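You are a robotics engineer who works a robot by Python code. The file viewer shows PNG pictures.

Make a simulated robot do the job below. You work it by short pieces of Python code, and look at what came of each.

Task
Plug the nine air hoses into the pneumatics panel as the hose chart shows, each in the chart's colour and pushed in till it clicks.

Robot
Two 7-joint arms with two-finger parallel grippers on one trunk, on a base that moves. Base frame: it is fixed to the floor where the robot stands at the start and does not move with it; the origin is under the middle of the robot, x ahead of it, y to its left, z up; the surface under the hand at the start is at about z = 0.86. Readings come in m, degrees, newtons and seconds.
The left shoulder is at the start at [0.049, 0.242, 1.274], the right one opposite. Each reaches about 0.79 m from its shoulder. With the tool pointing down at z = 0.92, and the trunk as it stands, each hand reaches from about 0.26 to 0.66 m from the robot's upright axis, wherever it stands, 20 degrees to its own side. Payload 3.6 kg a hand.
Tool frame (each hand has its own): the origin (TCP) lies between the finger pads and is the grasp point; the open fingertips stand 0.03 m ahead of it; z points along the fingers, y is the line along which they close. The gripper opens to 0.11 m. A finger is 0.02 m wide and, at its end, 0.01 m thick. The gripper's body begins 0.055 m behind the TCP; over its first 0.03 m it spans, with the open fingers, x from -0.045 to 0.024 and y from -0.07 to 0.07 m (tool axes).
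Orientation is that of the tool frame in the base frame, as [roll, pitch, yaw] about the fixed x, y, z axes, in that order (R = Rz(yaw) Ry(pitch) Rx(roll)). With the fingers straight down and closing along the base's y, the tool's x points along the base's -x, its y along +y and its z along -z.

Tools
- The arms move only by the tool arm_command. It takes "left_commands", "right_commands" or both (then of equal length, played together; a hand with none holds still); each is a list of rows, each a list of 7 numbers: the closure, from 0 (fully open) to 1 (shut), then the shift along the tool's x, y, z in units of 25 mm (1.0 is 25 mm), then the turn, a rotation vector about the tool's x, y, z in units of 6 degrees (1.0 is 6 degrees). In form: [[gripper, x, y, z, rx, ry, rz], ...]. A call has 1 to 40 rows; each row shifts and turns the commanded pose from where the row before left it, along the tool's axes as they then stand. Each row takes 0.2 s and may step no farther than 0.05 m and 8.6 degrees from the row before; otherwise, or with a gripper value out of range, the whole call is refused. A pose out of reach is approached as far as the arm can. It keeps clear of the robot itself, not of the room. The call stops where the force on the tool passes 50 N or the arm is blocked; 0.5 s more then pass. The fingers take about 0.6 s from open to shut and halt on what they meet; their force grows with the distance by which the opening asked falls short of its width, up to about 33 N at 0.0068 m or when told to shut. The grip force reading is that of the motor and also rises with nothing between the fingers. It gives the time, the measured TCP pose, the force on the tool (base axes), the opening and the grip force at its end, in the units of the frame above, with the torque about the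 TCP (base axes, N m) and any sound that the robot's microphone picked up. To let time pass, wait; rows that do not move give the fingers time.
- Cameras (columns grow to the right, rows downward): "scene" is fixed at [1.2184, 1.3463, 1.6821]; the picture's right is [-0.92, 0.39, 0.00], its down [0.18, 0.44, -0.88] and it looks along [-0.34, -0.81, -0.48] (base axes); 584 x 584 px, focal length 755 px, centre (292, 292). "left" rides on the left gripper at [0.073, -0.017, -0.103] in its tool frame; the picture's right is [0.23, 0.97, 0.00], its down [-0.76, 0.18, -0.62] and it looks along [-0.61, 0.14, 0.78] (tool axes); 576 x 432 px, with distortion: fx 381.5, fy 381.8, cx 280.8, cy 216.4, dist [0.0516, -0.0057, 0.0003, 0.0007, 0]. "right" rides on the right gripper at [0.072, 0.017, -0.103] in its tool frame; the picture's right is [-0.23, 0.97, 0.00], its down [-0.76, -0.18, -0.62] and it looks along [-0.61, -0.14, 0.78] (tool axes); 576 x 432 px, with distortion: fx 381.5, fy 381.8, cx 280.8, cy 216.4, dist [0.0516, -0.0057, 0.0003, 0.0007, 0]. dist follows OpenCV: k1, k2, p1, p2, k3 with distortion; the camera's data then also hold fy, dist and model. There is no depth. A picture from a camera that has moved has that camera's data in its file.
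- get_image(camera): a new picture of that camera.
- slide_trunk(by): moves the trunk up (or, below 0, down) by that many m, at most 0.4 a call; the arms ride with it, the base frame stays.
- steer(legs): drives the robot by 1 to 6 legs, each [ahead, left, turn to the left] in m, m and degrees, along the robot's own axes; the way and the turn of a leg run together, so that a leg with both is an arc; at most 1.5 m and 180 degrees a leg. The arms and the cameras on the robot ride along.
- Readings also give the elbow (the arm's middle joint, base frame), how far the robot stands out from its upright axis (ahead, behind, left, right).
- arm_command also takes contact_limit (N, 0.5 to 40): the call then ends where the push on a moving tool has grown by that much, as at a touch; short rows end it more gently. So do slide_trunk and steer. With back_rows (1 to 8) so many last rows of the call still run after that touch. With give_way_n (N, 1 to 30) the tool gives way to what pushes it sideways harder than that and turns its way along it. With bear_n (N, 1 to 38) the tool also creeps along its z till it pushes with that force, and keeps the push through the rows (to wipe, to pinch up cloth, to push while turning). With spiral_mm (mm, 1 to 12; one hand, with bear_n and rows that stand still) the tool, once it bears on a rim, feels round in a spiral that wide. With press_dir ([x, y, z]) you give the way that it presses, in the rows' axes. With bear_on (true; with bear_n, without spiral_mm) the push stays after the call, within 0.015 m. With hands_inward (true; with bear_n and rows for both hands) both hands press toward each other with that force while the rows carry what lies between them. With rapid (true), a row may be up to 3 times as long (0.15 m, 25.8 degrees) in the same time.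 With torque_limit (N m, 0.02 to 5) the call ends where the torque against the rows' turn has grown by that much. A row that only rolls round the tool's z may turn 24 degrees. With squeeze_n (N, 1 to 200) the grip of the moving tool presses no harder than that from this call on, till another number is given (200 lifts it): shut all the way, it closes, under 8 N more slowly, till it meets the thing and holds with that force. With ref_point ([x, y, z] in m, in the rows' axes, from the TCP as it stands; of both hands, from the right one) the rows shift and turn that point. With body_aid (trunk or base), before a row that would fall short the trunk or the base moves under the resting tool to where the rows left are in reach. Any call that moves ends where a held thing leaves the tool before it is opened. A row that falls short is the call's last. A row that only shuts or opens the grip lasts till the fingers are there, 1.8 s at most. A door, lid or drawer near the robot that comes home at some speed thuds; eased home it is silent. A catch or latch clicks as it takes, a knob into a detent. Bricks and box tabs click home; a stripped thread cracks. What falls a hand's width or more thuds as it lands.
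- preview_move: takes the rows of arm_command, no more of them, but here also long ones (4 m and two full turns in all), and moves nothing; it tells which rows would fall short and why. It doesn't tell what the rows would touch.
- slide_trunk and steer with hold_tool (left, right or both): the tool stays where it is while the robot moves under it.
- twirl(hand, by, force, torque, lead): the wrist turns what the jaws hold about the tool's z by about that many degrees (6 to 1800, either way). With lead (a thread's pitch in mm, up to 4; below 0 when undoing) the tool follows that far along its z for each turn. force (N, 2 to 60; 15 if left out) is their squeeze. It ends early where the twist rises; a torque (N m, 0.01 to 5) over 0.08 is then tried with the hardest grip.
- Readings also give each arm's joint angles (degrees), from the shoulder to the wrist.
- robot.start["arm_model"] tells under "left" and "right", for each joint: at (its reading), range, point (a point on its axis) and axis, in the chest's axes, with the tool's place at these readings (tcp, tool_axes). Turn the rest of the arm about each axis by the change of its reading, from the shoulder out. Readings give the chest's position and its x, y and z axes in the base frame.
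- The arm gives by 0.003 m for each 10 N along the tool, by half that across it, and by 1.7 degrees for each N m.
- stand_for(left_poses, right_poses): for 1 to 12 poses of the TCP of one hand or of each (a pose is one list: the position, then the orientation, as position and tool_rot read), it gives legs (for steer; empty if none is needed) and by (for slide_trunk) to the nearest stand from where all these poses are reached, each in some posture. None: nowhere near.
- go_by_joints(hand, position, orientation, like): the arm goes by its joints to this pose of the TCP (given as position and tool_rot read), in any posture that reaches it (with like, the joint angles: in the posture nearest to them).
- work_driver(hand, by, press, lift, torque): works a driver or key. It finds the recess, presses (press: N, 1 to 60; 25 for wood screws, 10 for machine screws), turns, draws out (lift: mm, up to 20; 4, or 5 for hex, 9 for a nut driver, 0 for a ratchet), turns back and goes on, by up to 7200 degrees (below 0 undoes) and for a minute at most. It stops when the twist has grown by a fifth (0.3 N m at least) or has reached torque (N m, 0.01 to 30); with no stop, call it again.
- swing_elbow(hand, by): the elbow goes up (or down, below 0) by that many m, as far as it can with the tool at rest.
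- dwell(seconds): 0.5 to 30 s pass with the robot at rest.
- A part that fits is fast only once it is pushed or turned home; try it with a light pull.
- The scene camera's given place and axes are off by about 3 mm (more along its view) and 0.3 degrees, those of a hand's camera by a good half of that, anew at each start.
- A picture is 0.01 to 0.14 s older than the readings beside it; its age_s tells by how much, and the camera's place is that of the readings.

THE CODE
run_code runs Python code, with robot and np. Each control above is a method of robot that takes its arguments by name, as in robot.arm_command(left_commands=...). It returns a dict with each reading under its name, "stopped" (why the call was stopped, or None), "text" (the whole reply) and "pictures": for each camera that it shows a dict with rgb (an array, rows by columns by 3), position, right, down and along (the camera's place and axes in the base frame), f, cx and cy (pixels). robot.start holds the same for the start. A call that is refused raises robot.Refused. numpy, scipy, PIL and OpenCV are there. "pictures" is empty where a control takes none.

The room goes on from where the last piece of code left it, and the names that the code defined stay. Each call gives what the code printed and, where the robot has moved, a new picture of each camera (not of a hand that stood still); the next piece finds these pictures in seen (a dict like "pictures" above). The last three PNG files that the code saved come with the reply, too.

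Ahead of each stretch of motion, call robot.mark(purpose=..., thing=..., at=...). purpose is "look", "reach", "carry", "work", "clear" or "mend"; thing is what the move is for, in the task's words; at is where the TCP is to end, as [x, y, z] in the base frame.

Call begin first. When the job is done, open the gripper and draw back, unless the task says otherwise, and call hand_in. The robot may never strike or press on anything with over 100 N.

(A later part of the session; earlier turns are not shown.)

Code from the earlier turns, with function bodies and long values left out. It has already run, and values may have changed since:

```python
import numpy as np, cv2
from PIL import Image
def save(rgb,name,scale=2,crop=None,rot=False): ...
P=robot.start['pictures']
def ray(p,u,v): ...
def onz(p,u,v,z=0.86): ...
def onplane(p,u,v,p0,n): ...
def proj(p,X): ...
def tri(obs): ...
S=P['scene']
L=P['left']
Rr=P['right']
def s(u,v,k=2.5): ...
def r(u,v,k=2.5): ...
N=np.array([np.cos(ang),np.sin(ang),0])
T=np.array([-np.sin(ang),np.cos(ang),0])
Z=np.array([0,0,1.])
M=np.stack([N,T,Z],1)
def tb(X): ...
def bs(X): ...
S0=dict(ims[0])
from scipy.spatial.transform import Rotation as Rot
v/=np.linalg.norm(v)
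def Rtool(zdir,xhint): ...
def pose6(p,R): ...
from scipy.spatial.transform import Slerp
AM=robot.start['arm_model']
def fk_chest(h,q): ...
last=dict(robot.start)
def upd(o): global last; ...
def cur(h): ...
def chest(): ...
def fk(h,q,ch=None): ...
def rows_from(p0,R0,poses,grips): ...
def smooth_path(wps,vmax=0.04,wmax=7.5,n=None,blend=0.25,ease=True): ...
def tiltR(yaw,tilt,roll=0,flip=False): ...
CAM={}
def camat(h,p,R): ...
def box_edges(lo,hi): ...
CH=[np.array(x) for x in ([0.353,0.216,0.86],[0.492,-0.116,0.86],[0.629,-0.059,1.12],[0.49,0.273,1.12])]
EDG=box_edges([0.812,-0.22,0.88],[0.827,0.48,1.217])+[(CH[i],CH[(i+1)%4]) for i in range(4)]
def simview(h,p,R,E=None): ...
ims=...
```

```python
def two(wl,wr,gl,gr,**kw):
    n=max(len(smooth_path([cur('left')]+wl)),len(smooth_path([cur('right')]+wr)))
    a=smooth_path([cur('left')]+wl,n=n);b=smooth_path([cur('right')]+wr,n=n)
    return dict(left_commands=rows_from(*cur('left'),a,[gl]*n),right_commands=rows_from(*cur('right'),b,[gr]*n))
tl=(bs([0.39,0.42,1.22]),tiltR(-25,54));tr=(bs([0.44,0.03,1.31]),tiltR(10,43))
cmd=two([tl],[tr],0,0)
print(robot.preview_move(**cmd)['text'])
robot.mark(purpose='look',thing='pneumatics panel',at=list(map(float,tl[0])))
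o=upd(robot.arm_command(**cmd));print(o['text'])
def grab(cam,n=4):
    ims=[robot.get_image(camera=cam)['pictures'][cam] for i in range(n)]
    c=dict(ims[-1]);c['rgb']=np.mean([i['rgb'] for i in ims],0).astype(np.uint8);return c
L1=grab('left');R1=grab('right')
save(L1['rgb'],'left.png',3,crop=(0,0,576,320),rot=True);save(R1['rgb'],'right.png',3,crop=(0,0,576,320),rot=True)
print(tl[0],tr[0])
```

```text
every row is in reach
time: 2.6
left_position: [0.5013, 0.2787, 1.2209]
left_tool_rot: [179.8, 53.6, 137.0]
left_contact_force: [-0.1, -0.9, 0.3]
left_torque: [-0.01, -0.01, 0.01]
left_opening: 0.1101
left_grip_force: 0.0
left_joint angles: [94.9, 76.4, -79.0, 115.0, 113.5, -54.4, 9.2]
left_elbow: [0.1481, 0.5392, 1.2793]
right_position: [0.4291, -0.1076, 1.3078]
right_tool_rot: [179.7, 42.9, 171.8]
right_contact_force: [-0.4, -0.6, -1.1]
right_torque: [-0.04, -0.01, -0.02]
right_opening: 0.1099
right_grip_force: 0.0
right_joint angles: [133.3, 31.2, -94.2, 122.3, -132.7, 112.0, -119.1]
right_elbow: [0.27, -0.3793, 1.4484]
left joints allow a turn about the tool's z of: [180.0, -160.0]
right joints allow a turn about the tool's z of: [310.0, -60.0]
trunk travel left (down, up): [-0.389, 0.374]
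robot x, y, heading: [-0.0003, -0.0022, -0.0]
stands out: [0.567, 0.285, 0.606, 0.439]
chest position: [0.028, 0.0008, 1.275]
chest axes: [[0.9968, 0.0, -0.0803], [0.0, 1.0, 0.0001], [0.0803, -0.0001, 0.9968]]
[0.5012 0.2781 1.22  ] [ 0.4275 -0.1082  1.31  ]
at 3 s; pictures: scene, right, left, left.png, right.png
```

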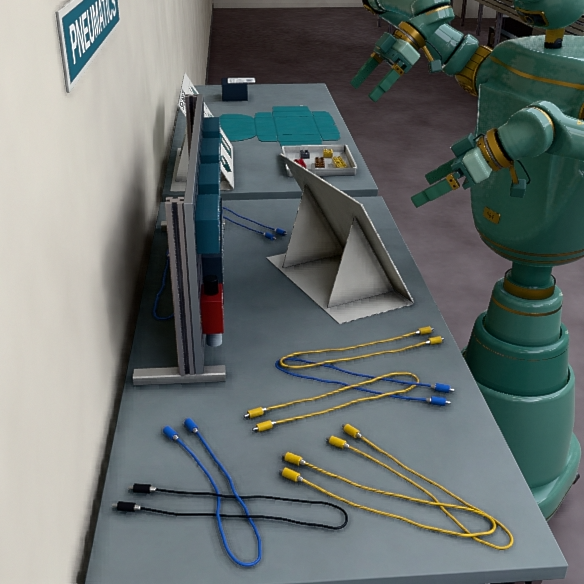

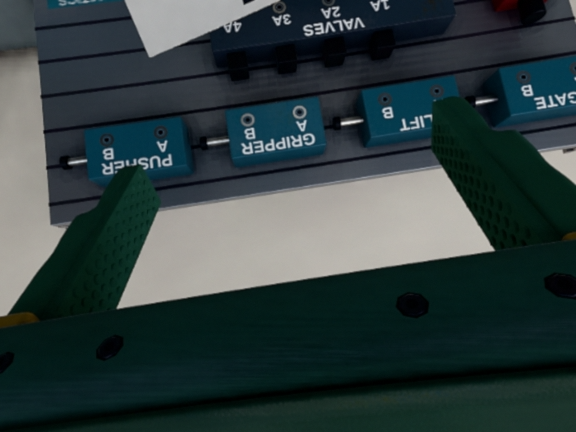

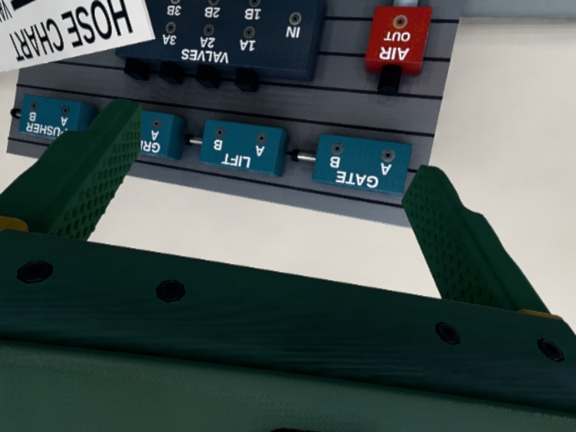

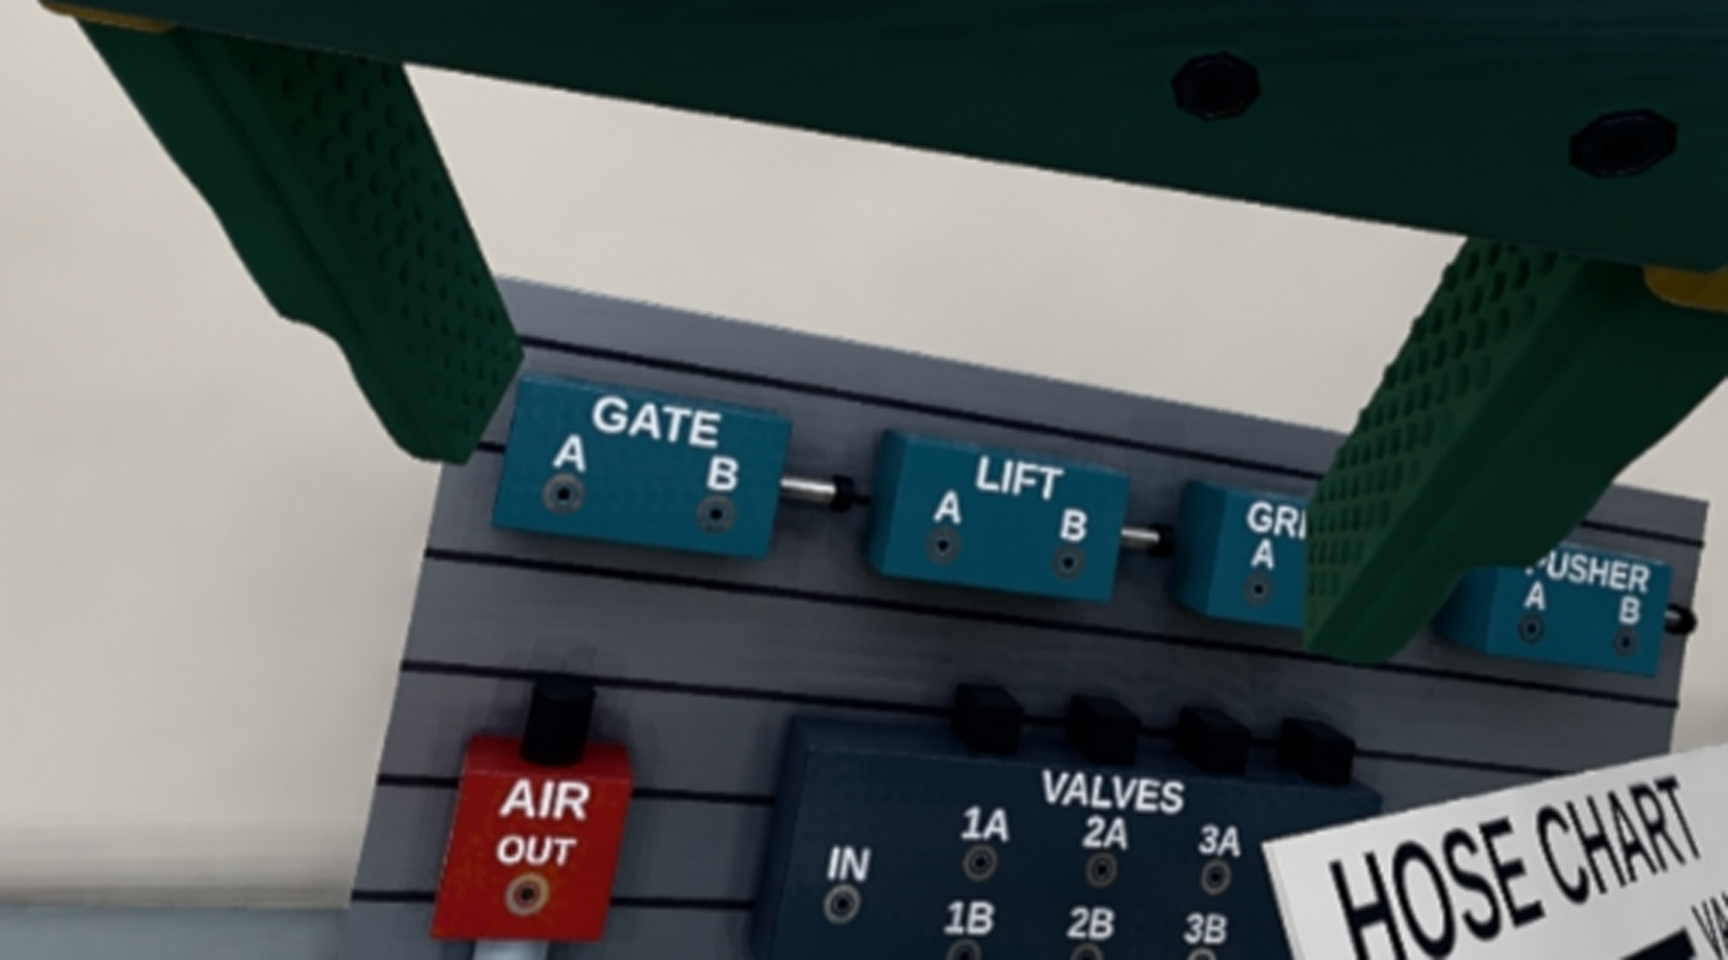

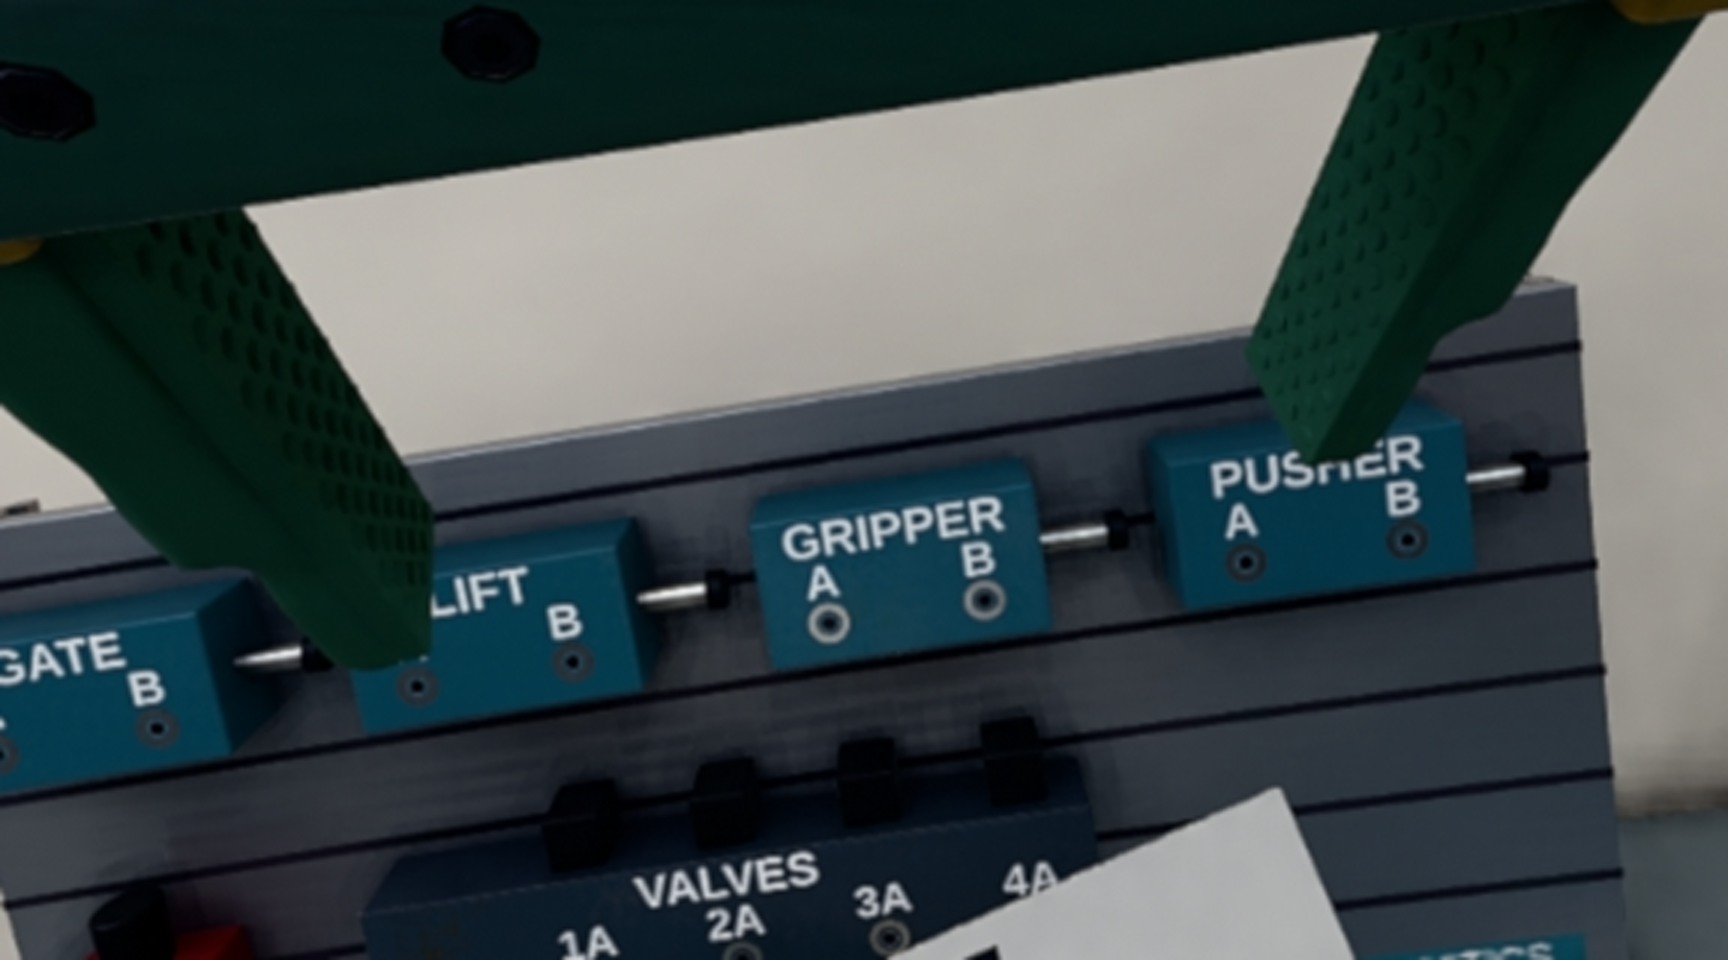

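```python
def r3(u,v,k=3,x1=576,y1=320): return (x1-1-((u+.5)/k-.5),y1-1-((v+.5)/k-.5))
lp=dict(GATEA=(563,494),GATEB=(716,514),LIFTA=(942,545),LIFTB=(1068,562),GRIPPERA=(1258,588),PUSHERA=(1531,628),PUSHERB=(1626,641),OUT=(526,894),IN=(842,904),V1A=(980,862),V2A=(1101,869),V3A=(1215,876),V1B=(964,957),V2B=(1087,960),corner=(1707,502))
rp=dict(GATEB=(157,728),LIFTA=(417,686),LIFTB=(573,662),GRIPPERA=(829,623),GRIPPERB=(985,599),PUSHERA=(1246,562),PUSHERB=(1407,540),V3A=(889,938),V2A=(741,960),corner=(1575,286))
for k in lp:
    if k in rp:
        X,e=tri([(L1,*r3(*lp[k])),(R1,*r3(*rp[k]))]);print(k,tb(X),np.round(e,4))
for k in lp: print('L',k,tb(onplane(L1,*r3(*lp[k]),bs([0.775,0,0]),N)))
for k in rp: print('R',k,tb(onplane(R1,*r3(*rp[k]),bs([0.775,0,0]),N)))
print('chart TL',tb(tri([(L1,*r3(1264,842)),(S,*s(905,511))])[0]),'TR',tb(tri([(R1,*r3(1279,788)),(S,*s(703,386)),(Rr,*r(1023,328))])[0]))
S1=grab('scene');save(S1['rgb'],'a.png',6,crop=(340,0,584,230))
```

```text
GATEB [0.768  0.3666 1.1343] [0.0003 0.0003]
LIFTA [0.7698 0.2588 1.1336] [0.0003 0.0003]
LIFTB [0.7702 0.1928 1.1334] [0.0001 0.0001]
GRIPPERA [0.7716 0.0842 1.133 ] [0.0003 0.0003]
PUSHERA [ 0.7733 -0.0913  1.1322] [0.0002 0.0002]
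PUSHERB [ 0.7723 -0.1565  1.1326] [0.0004 0.0004]
V2A [0.7694 0.1469 0.9886] [0.0006 0.0006]
V3A [0.7705 0.0819 0.9881] [0.0006 0.0006]
corner [ 0.8154 -0.2537  1.2171] [0.0002 0.0002]
L GATEA [0.775  0.4315 1.1328]
L GATEB [0.775  0.3652 1.1327]
L LIFTA [0.775  0.2566 1.1324]
L LIFTB [0.775  0.1903 1.1324]
L GRIPPERA [0.775  0.0819 1.1326]
L PUSHERA [ 0.775  -0.0931  1.132 ]
L PUSHERB [ 0.775  -0.1595  1.1324]
L OUT [0.775  0.4139 0.9649]
L IN [0.775  0.2735 0.9647]
L V1A [0.775  0.2086 0.9867]
L V2A [0.775  0.1438 0.9866]
L V3A [0.775  0.079  0.9866]
L V1B [0.775  0.2083 0.9425]
L V2B [0.775  0.1431 0.9429]
L corner [ 0.775  -0.2012  1.2177]
R GATEB [0.775  0.3719 1.1315]
R LIFTA [0.775  0.2615 1.1316]
R LIFTB [0.775  0.1946 1.1313]
R GRIPPERA [0.775  0.0846 1.1311]
R GRIPPERB [0.775  0.0178 1.1315]
R PUSHERA [ 0.775  -0.0918  1.1312]
R PUSHERB [ 0.775  -0.1578  1.131 ]
R V3A [0.775  0.0823 0.9838]
R V2A [0.775  0.1483 0.9837]
R corner [ 0.775  -0.2312  1.2265]
chart TL [0.4922 0.2788 1.126 ] TR [ 0.6296 -0.0576  1.1221]
at 3 s; pictures: a.png
```

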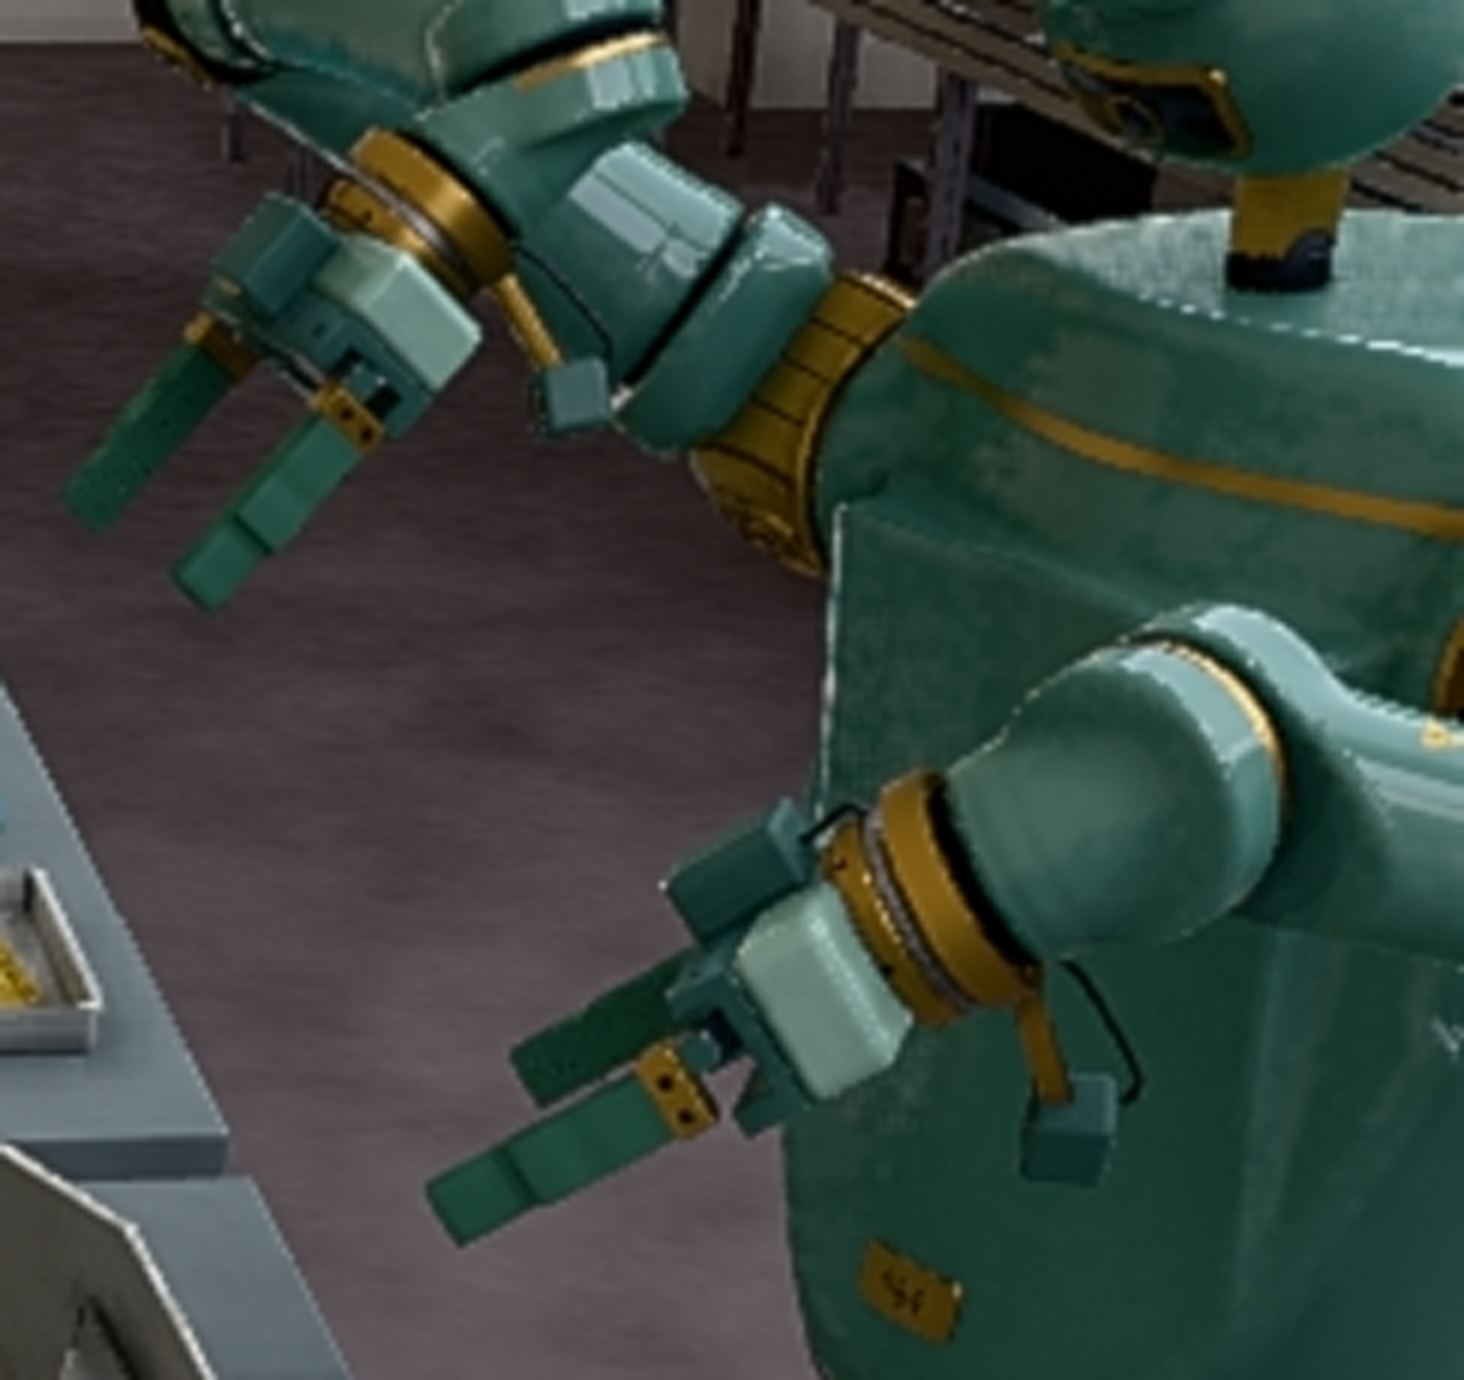

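```python
import time
import os;print(os.cpu_count())
try:
    import numba;print('numba',numba.__version__)
except Exception as e: print(e)
import shutil;print(shutil.which('gcc'),shutil.which('cc'))
def jac(h,q,ch):
    p,R,pts,axs=fk(h,q,ch)
    J=np.vstack([np.cross(axs,p-pts).T,axs.T]);return p,R,J,pts
def track(h,q0,poses,ch,W=np.ones(7),sub=6):
    q=np.array(q0,float);out=[]
    for (pt,Rt) in poses:
        for k in range(sub):
            p,R,J,pts=jac(h,q,ch)
            e=np.r_[pt-p,Rot.from_matrix(Rt@R.T).as_rotvec()]*(1/(sub-k-1) if k<sub-2 else 1)
            Wi=np.diag(1/W);dq=Wi@J.T@np.linalg.solve(J@Wi@J.T+1e-5*np.eye(6),e)
            q+=np.degrees(dq)
        out.append(q.copy())
    return np.array(out)
for h,tt in(('left',tl),('right',tr)):
    p0=np.array(robot.start[h+'_position']);R0=Rot.from_euler('xyz',robot.start[h+'_tool_rot'],degrees=True).as_matrix()
    qs=track(h,robot.start[h+'_joint angles'],smooth_path([(p0,R0),tt],n=30),chest())
    print(h,qs[-1].round(1),last[h+'_joint angles'],fk(h,qs[-1])[2][3],last[h+'_elbow'])
for n,uv in dict(supR_foot=(708,667),supL_foot=(820,768),supL_front=(985,728),baseB=(851,808),baseC=(666,646)).items(): print(n,tb(onz(S,*s(*uv),0.864)))
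cdir=np.array([0.630-0.492,-0.058-0.279,0]);cdir/=np.linalg.norm(cdir)
for n,uv,f in (('supR_top',(762,465),(708,667)),('supL_top',(886,545),(820,768))):
    print(n,tb(onplane(S,*s(*uv),onz(S,*s(*f),0.864),bs(cdir))))
for n,uv in dict(postfar_t=(140+275/6,70+150/6),postfar_tr=(140+378/6,70+145/6)).items(): print(n,tb(onz(S,*uv,1.217)))
print('far foot',tb(onz(S,120+247/6,170+310/6,0.878)),tb(onz(S,120+247/6,170+338/6,0.878)))
print('near foot',tb(onz(S,120+82/6,170+1195/6,0.878)),tb(onz(S,120+80/6,170+1240/6,0.878)))
for uv in [(290,512),(288,485),(262,680),(228,750),(205,850),(250,893),(322,868)]: print(tb(onz(S,120+uv[0]/6-.5,170+uv[1]/6-.5,0.864)))
```

```text
2
No module named 'numba'
None None
left [ 96.4  76.2 -81.1 114.6 113.8 -53.3   8.2] [94.9, 76.4, -79.0, 115.0, 113.5, -54.4, 9.2] [0.1498 0.5384 1.2816] [0.1481, 0.5392, 1.2793]
right [ 132.9   31.2  -93.6  122.1 -133.4  113.1 -120. ] [133.3, 31.2, -94.2, 122.3, -132.7, 112.0, -119.1] [ 0.2699 -0.378   1.4468] [0.27, -0.3793, 1.4484]
supR_foot [0.6317 0.0182 0.864 ]
supL_foot [0.5472 0.2246 0.864 ]
supL_front [0.3881 0.1629 0.864 ]
baseB [0.5293 0.2949 0.864 ]
baseC [ 0.67   -0.0318  0.864 ]
supR_top [ 0.5785 -0.0036  1.0617]
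supL_top [0.4932 0.2025 1.0645]
postfar_t [ 0.8543 -0.2532  1.217 ]
postfar_tr [ 0.8117 -0.2583  1.217 ]
far foot [ 0.9429 -0.2511  0.878 ] [ 0.9407 -0.2192  0.878 ]
near foot [0.9433 0.4564 0.878 ] [0.9414 0.4812 0.878 ]
[ 0.9145 -0.0701  0.864 ]
[ 0.9171 -0.0968  0.864 ]
[0.9155 0.0812 0.864 ]
[0.9243 0.1375 0.864 ]
[0.9268 0.2133 0.864 ]
[0.9083 0.2456 0.864 ]
[0.8838 0.2298 0.864 ]
at 3 s; pictures: none, as the robot has not moved
```

```python
print('leg',tb(onz(L,*r(487,945),0.0)),tb(onz(L,*r(405,890),0.0)),'corner',tb(onz(L,*r(132,547),0.86)),tb(onz(L,*r(75,517),0.86)))
print('right table corner',tb(onz(S,*s(945,472),0.86)))
def handboxes(h,opening):
    sy=-1 if h=='left' else 1
    o=opening/2
    B=[([-0.01,o,0.0],[0.01,o+0.01,0.03]),([-0.01,-o-0.01,0.0],[0.01,-o,0.03]),
       ([-0.011,o,-0.055],[0.011,o+0.016,0.0]),([-0.011,-o-0.016,-0.055],[0.011,-o,0.0]),
       ([-0.024,-0.066,-0.078],[0.024,0.066,-0.055]),
       ([-0.026,-0.05,-0.105],[0.03,0.05,-0.075]),
       ([-0.047,-0.02,-0.105],[-0.02,0.02,-0.06]),
       ([0.066,sy*0.017-0.014,-0.128],[0.098,sy*0.017+0.014,-0.096]),
       ([0.035,sy*0.012-0.008,-0.14],[0.075,sy*0.012+0.008,-0.118])]
    return B
def armspheres(h,q,ch):
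    p,R,pts,axs=fk(h,q,ch);sh=pts[1];el=pts[3];w=pts[5];a5=axs[4];a6=axs[5]
    a6=a6*np.sign(a6@(-R[:,2]));a5=a5*np.sign(a5@(el-w))
    C=[];r_=[]
    for zz in(-0.115,-0.135): C.append(p+R[:,2]*zz);r_.append(0.041)
    C.append(w+R[:,2]*0.025);r_.append(0.041)
    C.append(w);r_.append(0.043)
    C.append(w+a6*0.035);r_.append(0.043)
    k=w+a6*0.06
    for u in np.linspace(0,1,4): C.append(k+(w+a5*0.15-k)*u);r_.append(0.043)
    for u in np.linspace(0.3,1,3): C.append(w+a5*0.15+(el-w-a5*0.15)*u);r_.append(0.055)
    for u in np.linspace(0.2,1,5): C.append(el+(sh-el)*u);r_.append(0.06)
    return np.array(C),np.array(r_)
def overlay(c,crop,k,items):
    x0,y0,x1,y1=crop
    im=cv2.resize(c['rgb'][y0:y1,x0:x1],None,fx=k,fy=k,interpolation=cv2.INTER_CUBIC)
    f=lambda X:((proj(c,X)-[x0,y0]+0.5)*k).round().astype(int)
    for h,q,op in items:
        p,R,_,_=fk(h,q)
        for lo,hi in handboxes(h,op):
            for a,b in box_edges(lo,hi):
                uv=f(np.array([p+R@a,p+R@b]));cv2.line(im,tuple(map(int,uv[0])),tuple(map(int,uv[1])),(255,0,0),1)
        C,rr=armspheres(h,q,chest())
        for X,r_ in zip(C,rr):
            uv=f(X)[0];cv2.circle(im,tuple(map(int,uv)),int(r_*c['f']*k/((X-c['position'])@c['along'])),(255,255,0),1)
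    return im
Image.fromarray(overlay(S1,(340,0,584,230),6,[(h,last[h+'_joint angles'],0.11) for h in('left','right')])).save('a.png')
Image.fromarray(overlay(S0,(340,0,584,230),6,[(h,robot.start[h+'_joint angles'],0.11) for h in('left','right')])).save('b.png')
save(S0['rgb'],'c.png',5,crop=(420,230,584,584))
```

```text
leg [0.3284 0.8915 0.    ] [0.3258 1.0374 0.    ] corner [0.3061 0.9465 0.86  ] [0.3037 0.9993 0.86  ]
right table corner [ 0.3047 -0.5018  0.86  ]
at 3 s; pictures: a.png, b.png, c.png
```

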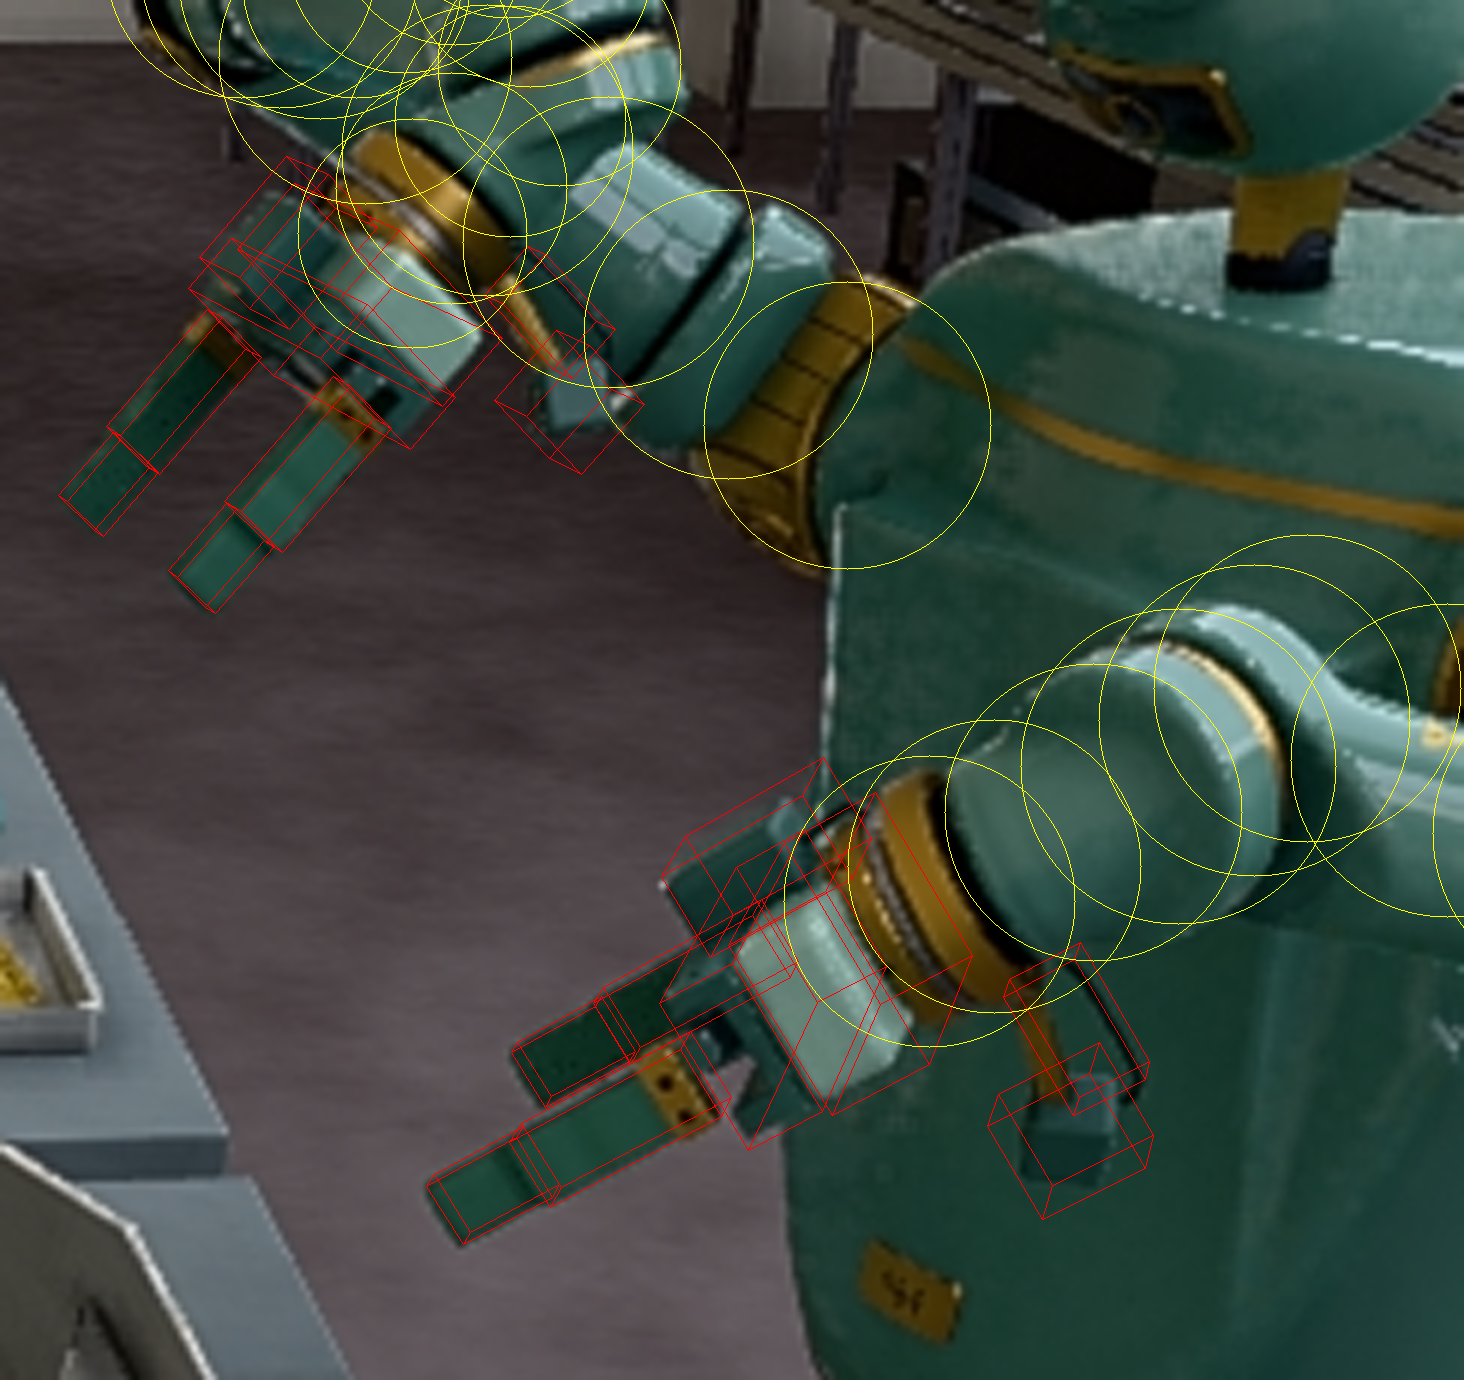

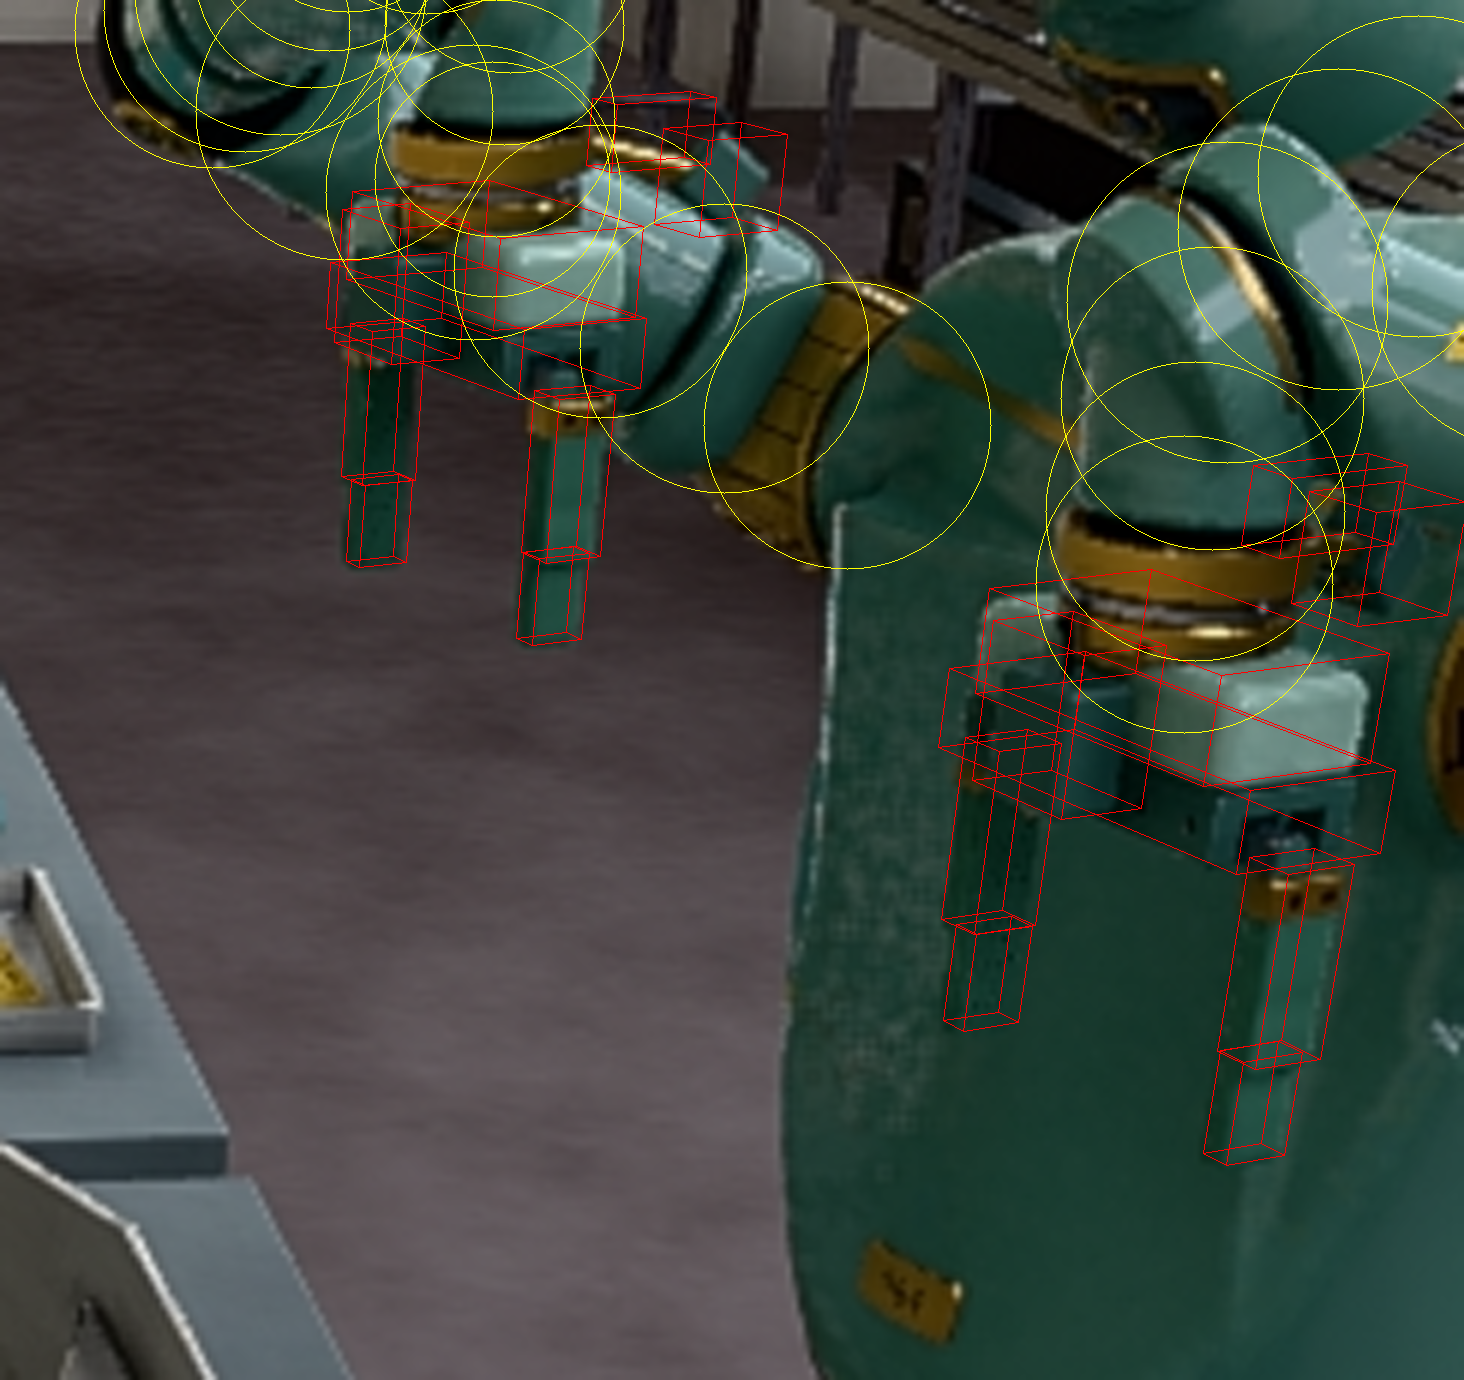

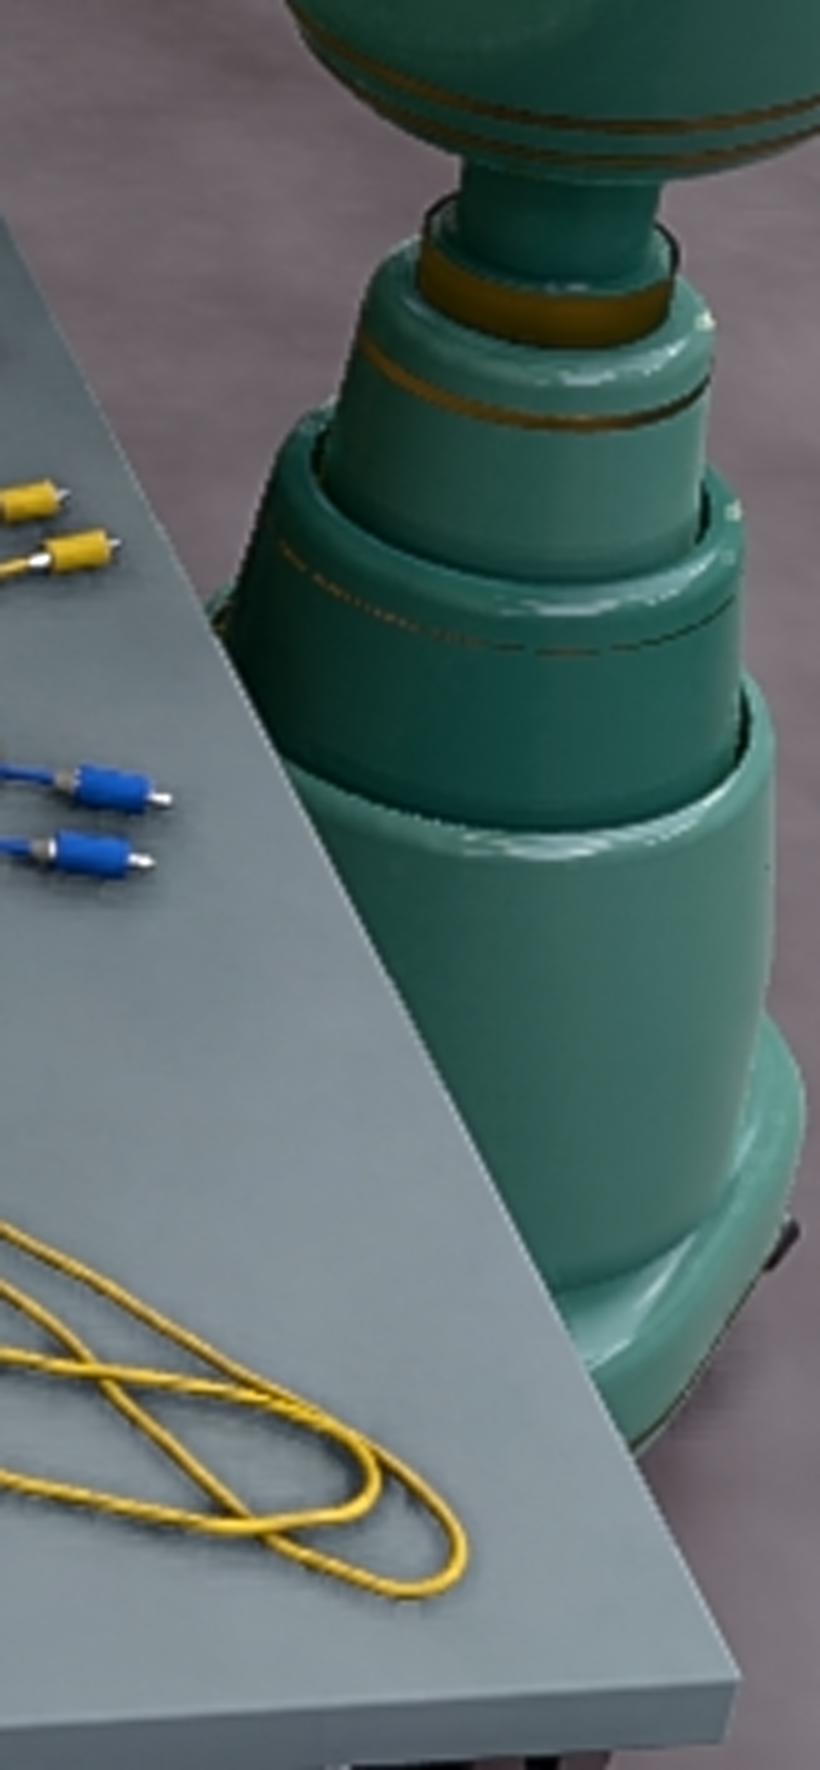

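```python
from scipy.optimize import minimize,least_squares
def skew(a): return np.array([[0,-a[2],a[1]],[a[2],0,-a[0]],[-a[1],a[0],0]])
PRE={}
for h in AM:
    m=AM[h];A=np.array(m['axis'],float);A/=np.linalg.norm(A,axis=1)[:,None]
    PRE[h]=dict(A=A,C=np.array(m['point'],float),K=np.array([skew(a) for a in A]),K2=np.array([skew(a)@skew(a) for a in A]),at=np.array(m['at']),tcp=np.array(m['tcp']),TR=np.array(m['tool_axes']).T,rng=np.array(m['range']))
I3=np.eye(3)
def fk_chest(h,q):
    m=PRE[h];d=np.radians(np.asarray(q)-m['at']);Ri=I3+np.sin(d)[:,None,None]*m['K']+(1-np.cos(d))[:,None,None]*m['K2']
    R=I3;p=np.zeros(3);pts=np.empty((7,3));axs=np.empty((7,3))
    for i in range(7):
        pts[i]=R@m['C'][i]+p;axs[i]=R@m['A'][i];R=R@Ri[i];p=pts[i]-R@m['C'][i]
    return R@m['tcp']+p,R@m['TR'],pts,axs
def Rz(a): a=np.radians(a);return np.array([[np.cos(a),-np.sin(a),0],[np.sin(a),np.cos(a),0],[0,0,1]])
def Ry(a): a=np.radians(a);return np.array([[np.cos(a),0,np.sin(a)],[0,1,0],[-np.sin(a),0,np.cos(a)]])
def Rx(a): a=np.radians(a);return np.array([[1,0,0],[0,np.cos(a),-np.sin(a)],[0,np.sin(a),np.cos(a)]])
def chest_at(n,t,hd,dz=0,pitch=4.6):
    Rb=M@Rz(hd);return bs([n,t,0])+Rb@np.array([0.028,0,1.275+dz]),Rb@Ry(pitch)
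def stand_now():
    x,y,hd=last['robot x, y, heading'];p=tb([x,y,0]);return p[0],p[1],hd+18.1
ENV={}
def addbox(name,lo,hi,R=I3,o=np.zeros(3)):
    lo=np.array(lo,float);hi=np.array(hi,float);ENV[name]=(o+R@((lo+hi)/2),R,(hi-lo)/2)
addbox('table',[0.305,-2,0.79],[0.96,2,0.86]);addbox('wall',[0.99,-3,0],[1.5,3,3])
addbox('plate',[0.812,-0.256,0.879],[0.827,0.484,1.217])
for nm,t0 in(('R',-0.256),('L',0.454)):
    addbox('post'+nm,[0.827,t0,0.878],[0.857,t0+0.03,1.217]);addbox('foot'+nm,[0.772,t0,0.86],[0.943,t0+0.03,0.878])
addbox('cyls',[0.772,-0.215,1.118],[0.812,0.457,1.18]);addbox('valves',[0.772,-0.02,0.92],[0.812,0.31,1.056]);addbox('air',[0.772,0.38,0.92],[0.812,0.448,1.055])
cd=np.array([0.138,-0.337,0]);cd/=np.linalg.norm(cd);cn=np.array([-cd[1],cd[0],0]);co=np.array([0.353,0.217,0.86])
RC=np.stack([cn,-cd,Z],1)
addbox('chartbase',[0,-0.365,0],[0.195,0.002,0.005],RC,co)
addbox('chart',[-0.003,-0.365,0],[0.003,0.002,0.307],RC@Ry(30),co)
for nm,yy in(('supL',-0.063),('supR',-0.289)):
    addbox(nm,[-0.05,yy-0.003,0],[0,yy+0.003,0.215],RC@Ry(-16),co+cn*0.185)
addbox('sign',[0.72,-0.9,0.86],[0.96,-0.52,1.15]);addbox('tray',[0.33,-0.85,0.86],[0.58,-0.6,0.9])
def packenv(skip=()):
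    ks=[k for k in ENV if k not in skip]
    return ks,np.array([ENV[k][0] for k in ks]),np.array([ENV[k][1] for k in ks]),np.array([ENV[k][2] for k in ks])
def sdf(Xb,E):
    X=Xb@M;d=np.abs(np.einsum('bpi,bij->bpj',X[None]-E[1][:,None],E[2]))-E[3][:,None]
    return np.linalg.norm(np.maximum(d,0),axis=2)+np.minimum(d.max(2),0)
def handboxes(h,opening):
    sy=-1 if h=='left' else 1
    o=opening/2
    return [([-0.01,o,0.0],[0.01,o+0.01,0.03]),([-0.01,-o-0.01,0.0],[0.01,-o,0.03]),
       ([-0.011,o,-0.055],[0.011,o+0.016,0.0]),([-0.011,-o-0.016,-0.055],[0.011,-o,0.0]),
       ([-0.022,-0.060,-0.078],[0.022,0.060,-0.055]),([-0.026,-0.05,-0.105],[0.027,0.05,-0.075]),
       ([-0.047,-0.02,-0.105],[-0.02,0.02,-0.06]),
       ([0.066,sy*0.017-0.013,-0.126],[0.094,sy*0.017+0.013,-0.098]),([0.035,sy*0.012-0.006,-0.135],[0.075,sy*0.012+0.006,-0.118])]
_HP={}
def handpts(h,op):
    k=(h,round(op,3))
    if k not in _HP:
        Pp=[];lab=[]
        for i,(lo,hi) in enumerate(handboxes(h,op)):
            g=[np.linspace(lo[a],hi[a],max(2,int(np.ceil((hi[a]-lo[a])/0.03))+1)) for a in range(3)]
            X=np.array(np.meshgrid(*g)).reshape(3,-1).T;Pp.append(X);lab+=[i]*len(X)
        _HP[k]=(np.vstack(Pp),np.array(lab))
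    return _HP[k]
PART=['tip','tip','finger','finger','rail','body','motor','camera','bracket']
def clear(h,q,ch,E,op=0.03,tips=False,detail=False):
    p,R,_,_=fk(h,q,ch);Hp,lab=handpts(h,op)
    if not tips: Hp,lab=Hp[lab>1],lab[lab>1]
    C,rr=armspheres(h,q,ch)
    d=sdf(np.vstack([p+Hp@R.T,C]),E)-np.r_[np.zeros(len(Hp)),rr][None]
    if not detail: return d.min(0)
    b,i=np.unravel_index(d.argmin(),d.shape)
    return round(float(d.min()),4),E[0][b],(PART[lab[i]] if i<len(Hp) else 'arm%d'%(i-len(Hp)))
EA=packenv()
def rotvec(R):
    v=np.array([R[2,1]-R[1,2],R[0,2]-R[2,0],R[1,0]-R[0,1]])/2;sn=np.linalg.norm(v);c=(np.trace(R)-1)/2
    return v*(np.arctan2(sn,c)/sn) if sn>1e-9 else v
def solveB4(stand,q0,tgt=[0.917,-0.098,0.870]):
    ch=chest_at(*stand);h='right';rng=PRE[h]['rng']
    def eq(x):
        p,R,_,_=fk(h,x[:7]*50,ch);return np.r_[(tb(p+R[:,2]*0.028)-tgt)*10]
    def ine(x):
        p,R,_,_=fk(h,x[:7]*50,ch);y=tb(R[:,1])
        return np.r_[(clear(h,x[:7]*50,ch,EA,0.035)-x[7]/10)*10,0.25-y[2],0.25+y[2],0.45-y[1],0.45+y[1]]
    o=minimize(lambda x:-x[7],np.r_[np.array(q0)/50,0],constraints=[dict(type='eq',fun=eq),dict(type='ineq',fun=ine)],bounds=[((a+4)/50,(b-4)/50) for a,b in rng]+[(-1,1)],method='SLSQP',options=dict(maxiter=60))
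    return o.x[7]/10,o.x[:7]*50,np.abs(eq(o.x)).max()
def ik(h,pt,Rt,ch,q0,it=60):
    q=np.array(q0,float);rng=PRE[h]['rng']
    for k in range(it):
        p,R,J,pts=jac(h,q,ch);e=np.r_[pt-p,rotvec(Rt@R.T)]
        if np.abs(e).max()<2e-5: break
        dq=np.degrees(J.T@np.linalg.solve(J@J.T+1e-4*np.eye(6),e));dq*=min(1,20/np.abs(dq).max());q=np.clip(q+dq,rng[:,0]+2,rng[:,1]-2)
    return q,np.abs(e).max()
rs=np.random.RandomState(0);t0=time.time()
for stand in [(0.22,-0.15,60),(0.24,-0.15,60),(0.22,-0.15,80)]:
    ch=chest_at(*stand);best=[]
    for k in range(12):
        R=tiltR(90,52,flip=True);pt=bs([0.917,-0.098,0.87])-R[:,2]*0.028
        q,e=ik('right',pt,R,ch,np.r_[60,70,-80,50,rs.uniform(-150,150,3)])
        if e<1e-3:
            c,q,e=solveB4(stand,q)
            if e<1e-2: best.append((c,q))
    best.sort(key=lambda x:-x[0])
    for c,q in best[:3]:
        p,R,pts,_=fk('right',q,ch);print(stand,round(c,4),q.round(0),'z',tb(R[:,2]).round(2),'wrist',tb(pts[5]).round(3),'el',tb(pts[3]).round(3),clear('right',q,ch,EA,0.035,detail=True))
print(time.time()-t0)
```

```text
(0.22, -0.15, 60) 0.0142 [ -13.   77.  -19.   68.  -32.   45. -115.] z [ 0.01  0.75 -0.66] wrist [ 0.914 -0.261  1.014] el [ 0.717 -0.378  1.191] (0.0142, 'postR', 'body')
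(0.22, -0.15, 60) 0.0142 [ -13.   77.  -19.   68.  -32.   45. -115.] z [ 0.01  0.75 -0.66] wrist [ 0.914 -0.261  1.014] el [ 0.717 -0.378  1.191] (0.0142, 'postR', 'body')
(0.22, -0.15, 60) 0.0142 [ -13.   77.  -18.   68.  -32.   45. -115.] z [ 0.01  0.75 -0.66] wrist [ 0.914 -0.261  1.014] el [ 0.716 -0.378  1.191] (0.0142, 'postR', 'body')
(0.24, -0.15, 60) 0.0142 [ -25.   78.   -7.   75.  -31.   40. -113.] z [ 0.01  0.75 -0.66] wrist [ 0.914 -0.261  1.014] el [ 0.731 -0.391  1.198] (0.0142, 'wall', 'rail')
(0.24, -0.15, 60) 0.0141 [ -25.   78.   -8.   75.  -30.   40. -114.] z [ 0.01  0.75 -0.66] wrist [ 0.914 -0.262  1.014] el [ 0.732 -0.39   1.198] (0.0139, 'wall', 'rail')
(0.24, -0.15, 60) 0.0136 [ -20.   81.  -18.   74.  -19.   41. -122.] z [ 0.01  0.76 -0.65] wrist [ 0.915 -0.264  1.012] el [ 0.739 -0.383  1.208] (0.0133, 'wall', 'rail')
(0.22, -0.15, 80) 0.0142 [ 123.  132. -138.   68.  -56.   59. -115.] z [ 0.01  0.75 -0.66] wrist [ 0.914 -0.261  1.014] el [ 0.68  -0.346  1.163] (0.0142, 'postR', 'body')
(0.22, -0.15, 80) -0.0137 [ -34.  112.  -50.   83. -160.  -28.   84.] z [-0.    0.08 -1.  ] wrist [ 0.917 -0.115  1.087] el [ 0.772 -0.122  1.338] (-0.0137, 'plate', 'arm9')
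(0.22, -0.15, 80) -0.0269 [ -48.  105.  -34.   62. -160.  -60.   87.] z [-0.26  0.09 -0.96] wrist [ 0.974 -0.117  1.08 ] el [ 0.779 -0.135  1.293] (-0.0269, 'plate', 'arm9')
26.777135848999023
at 3 s; pictures: none, as the robot has not moved
```

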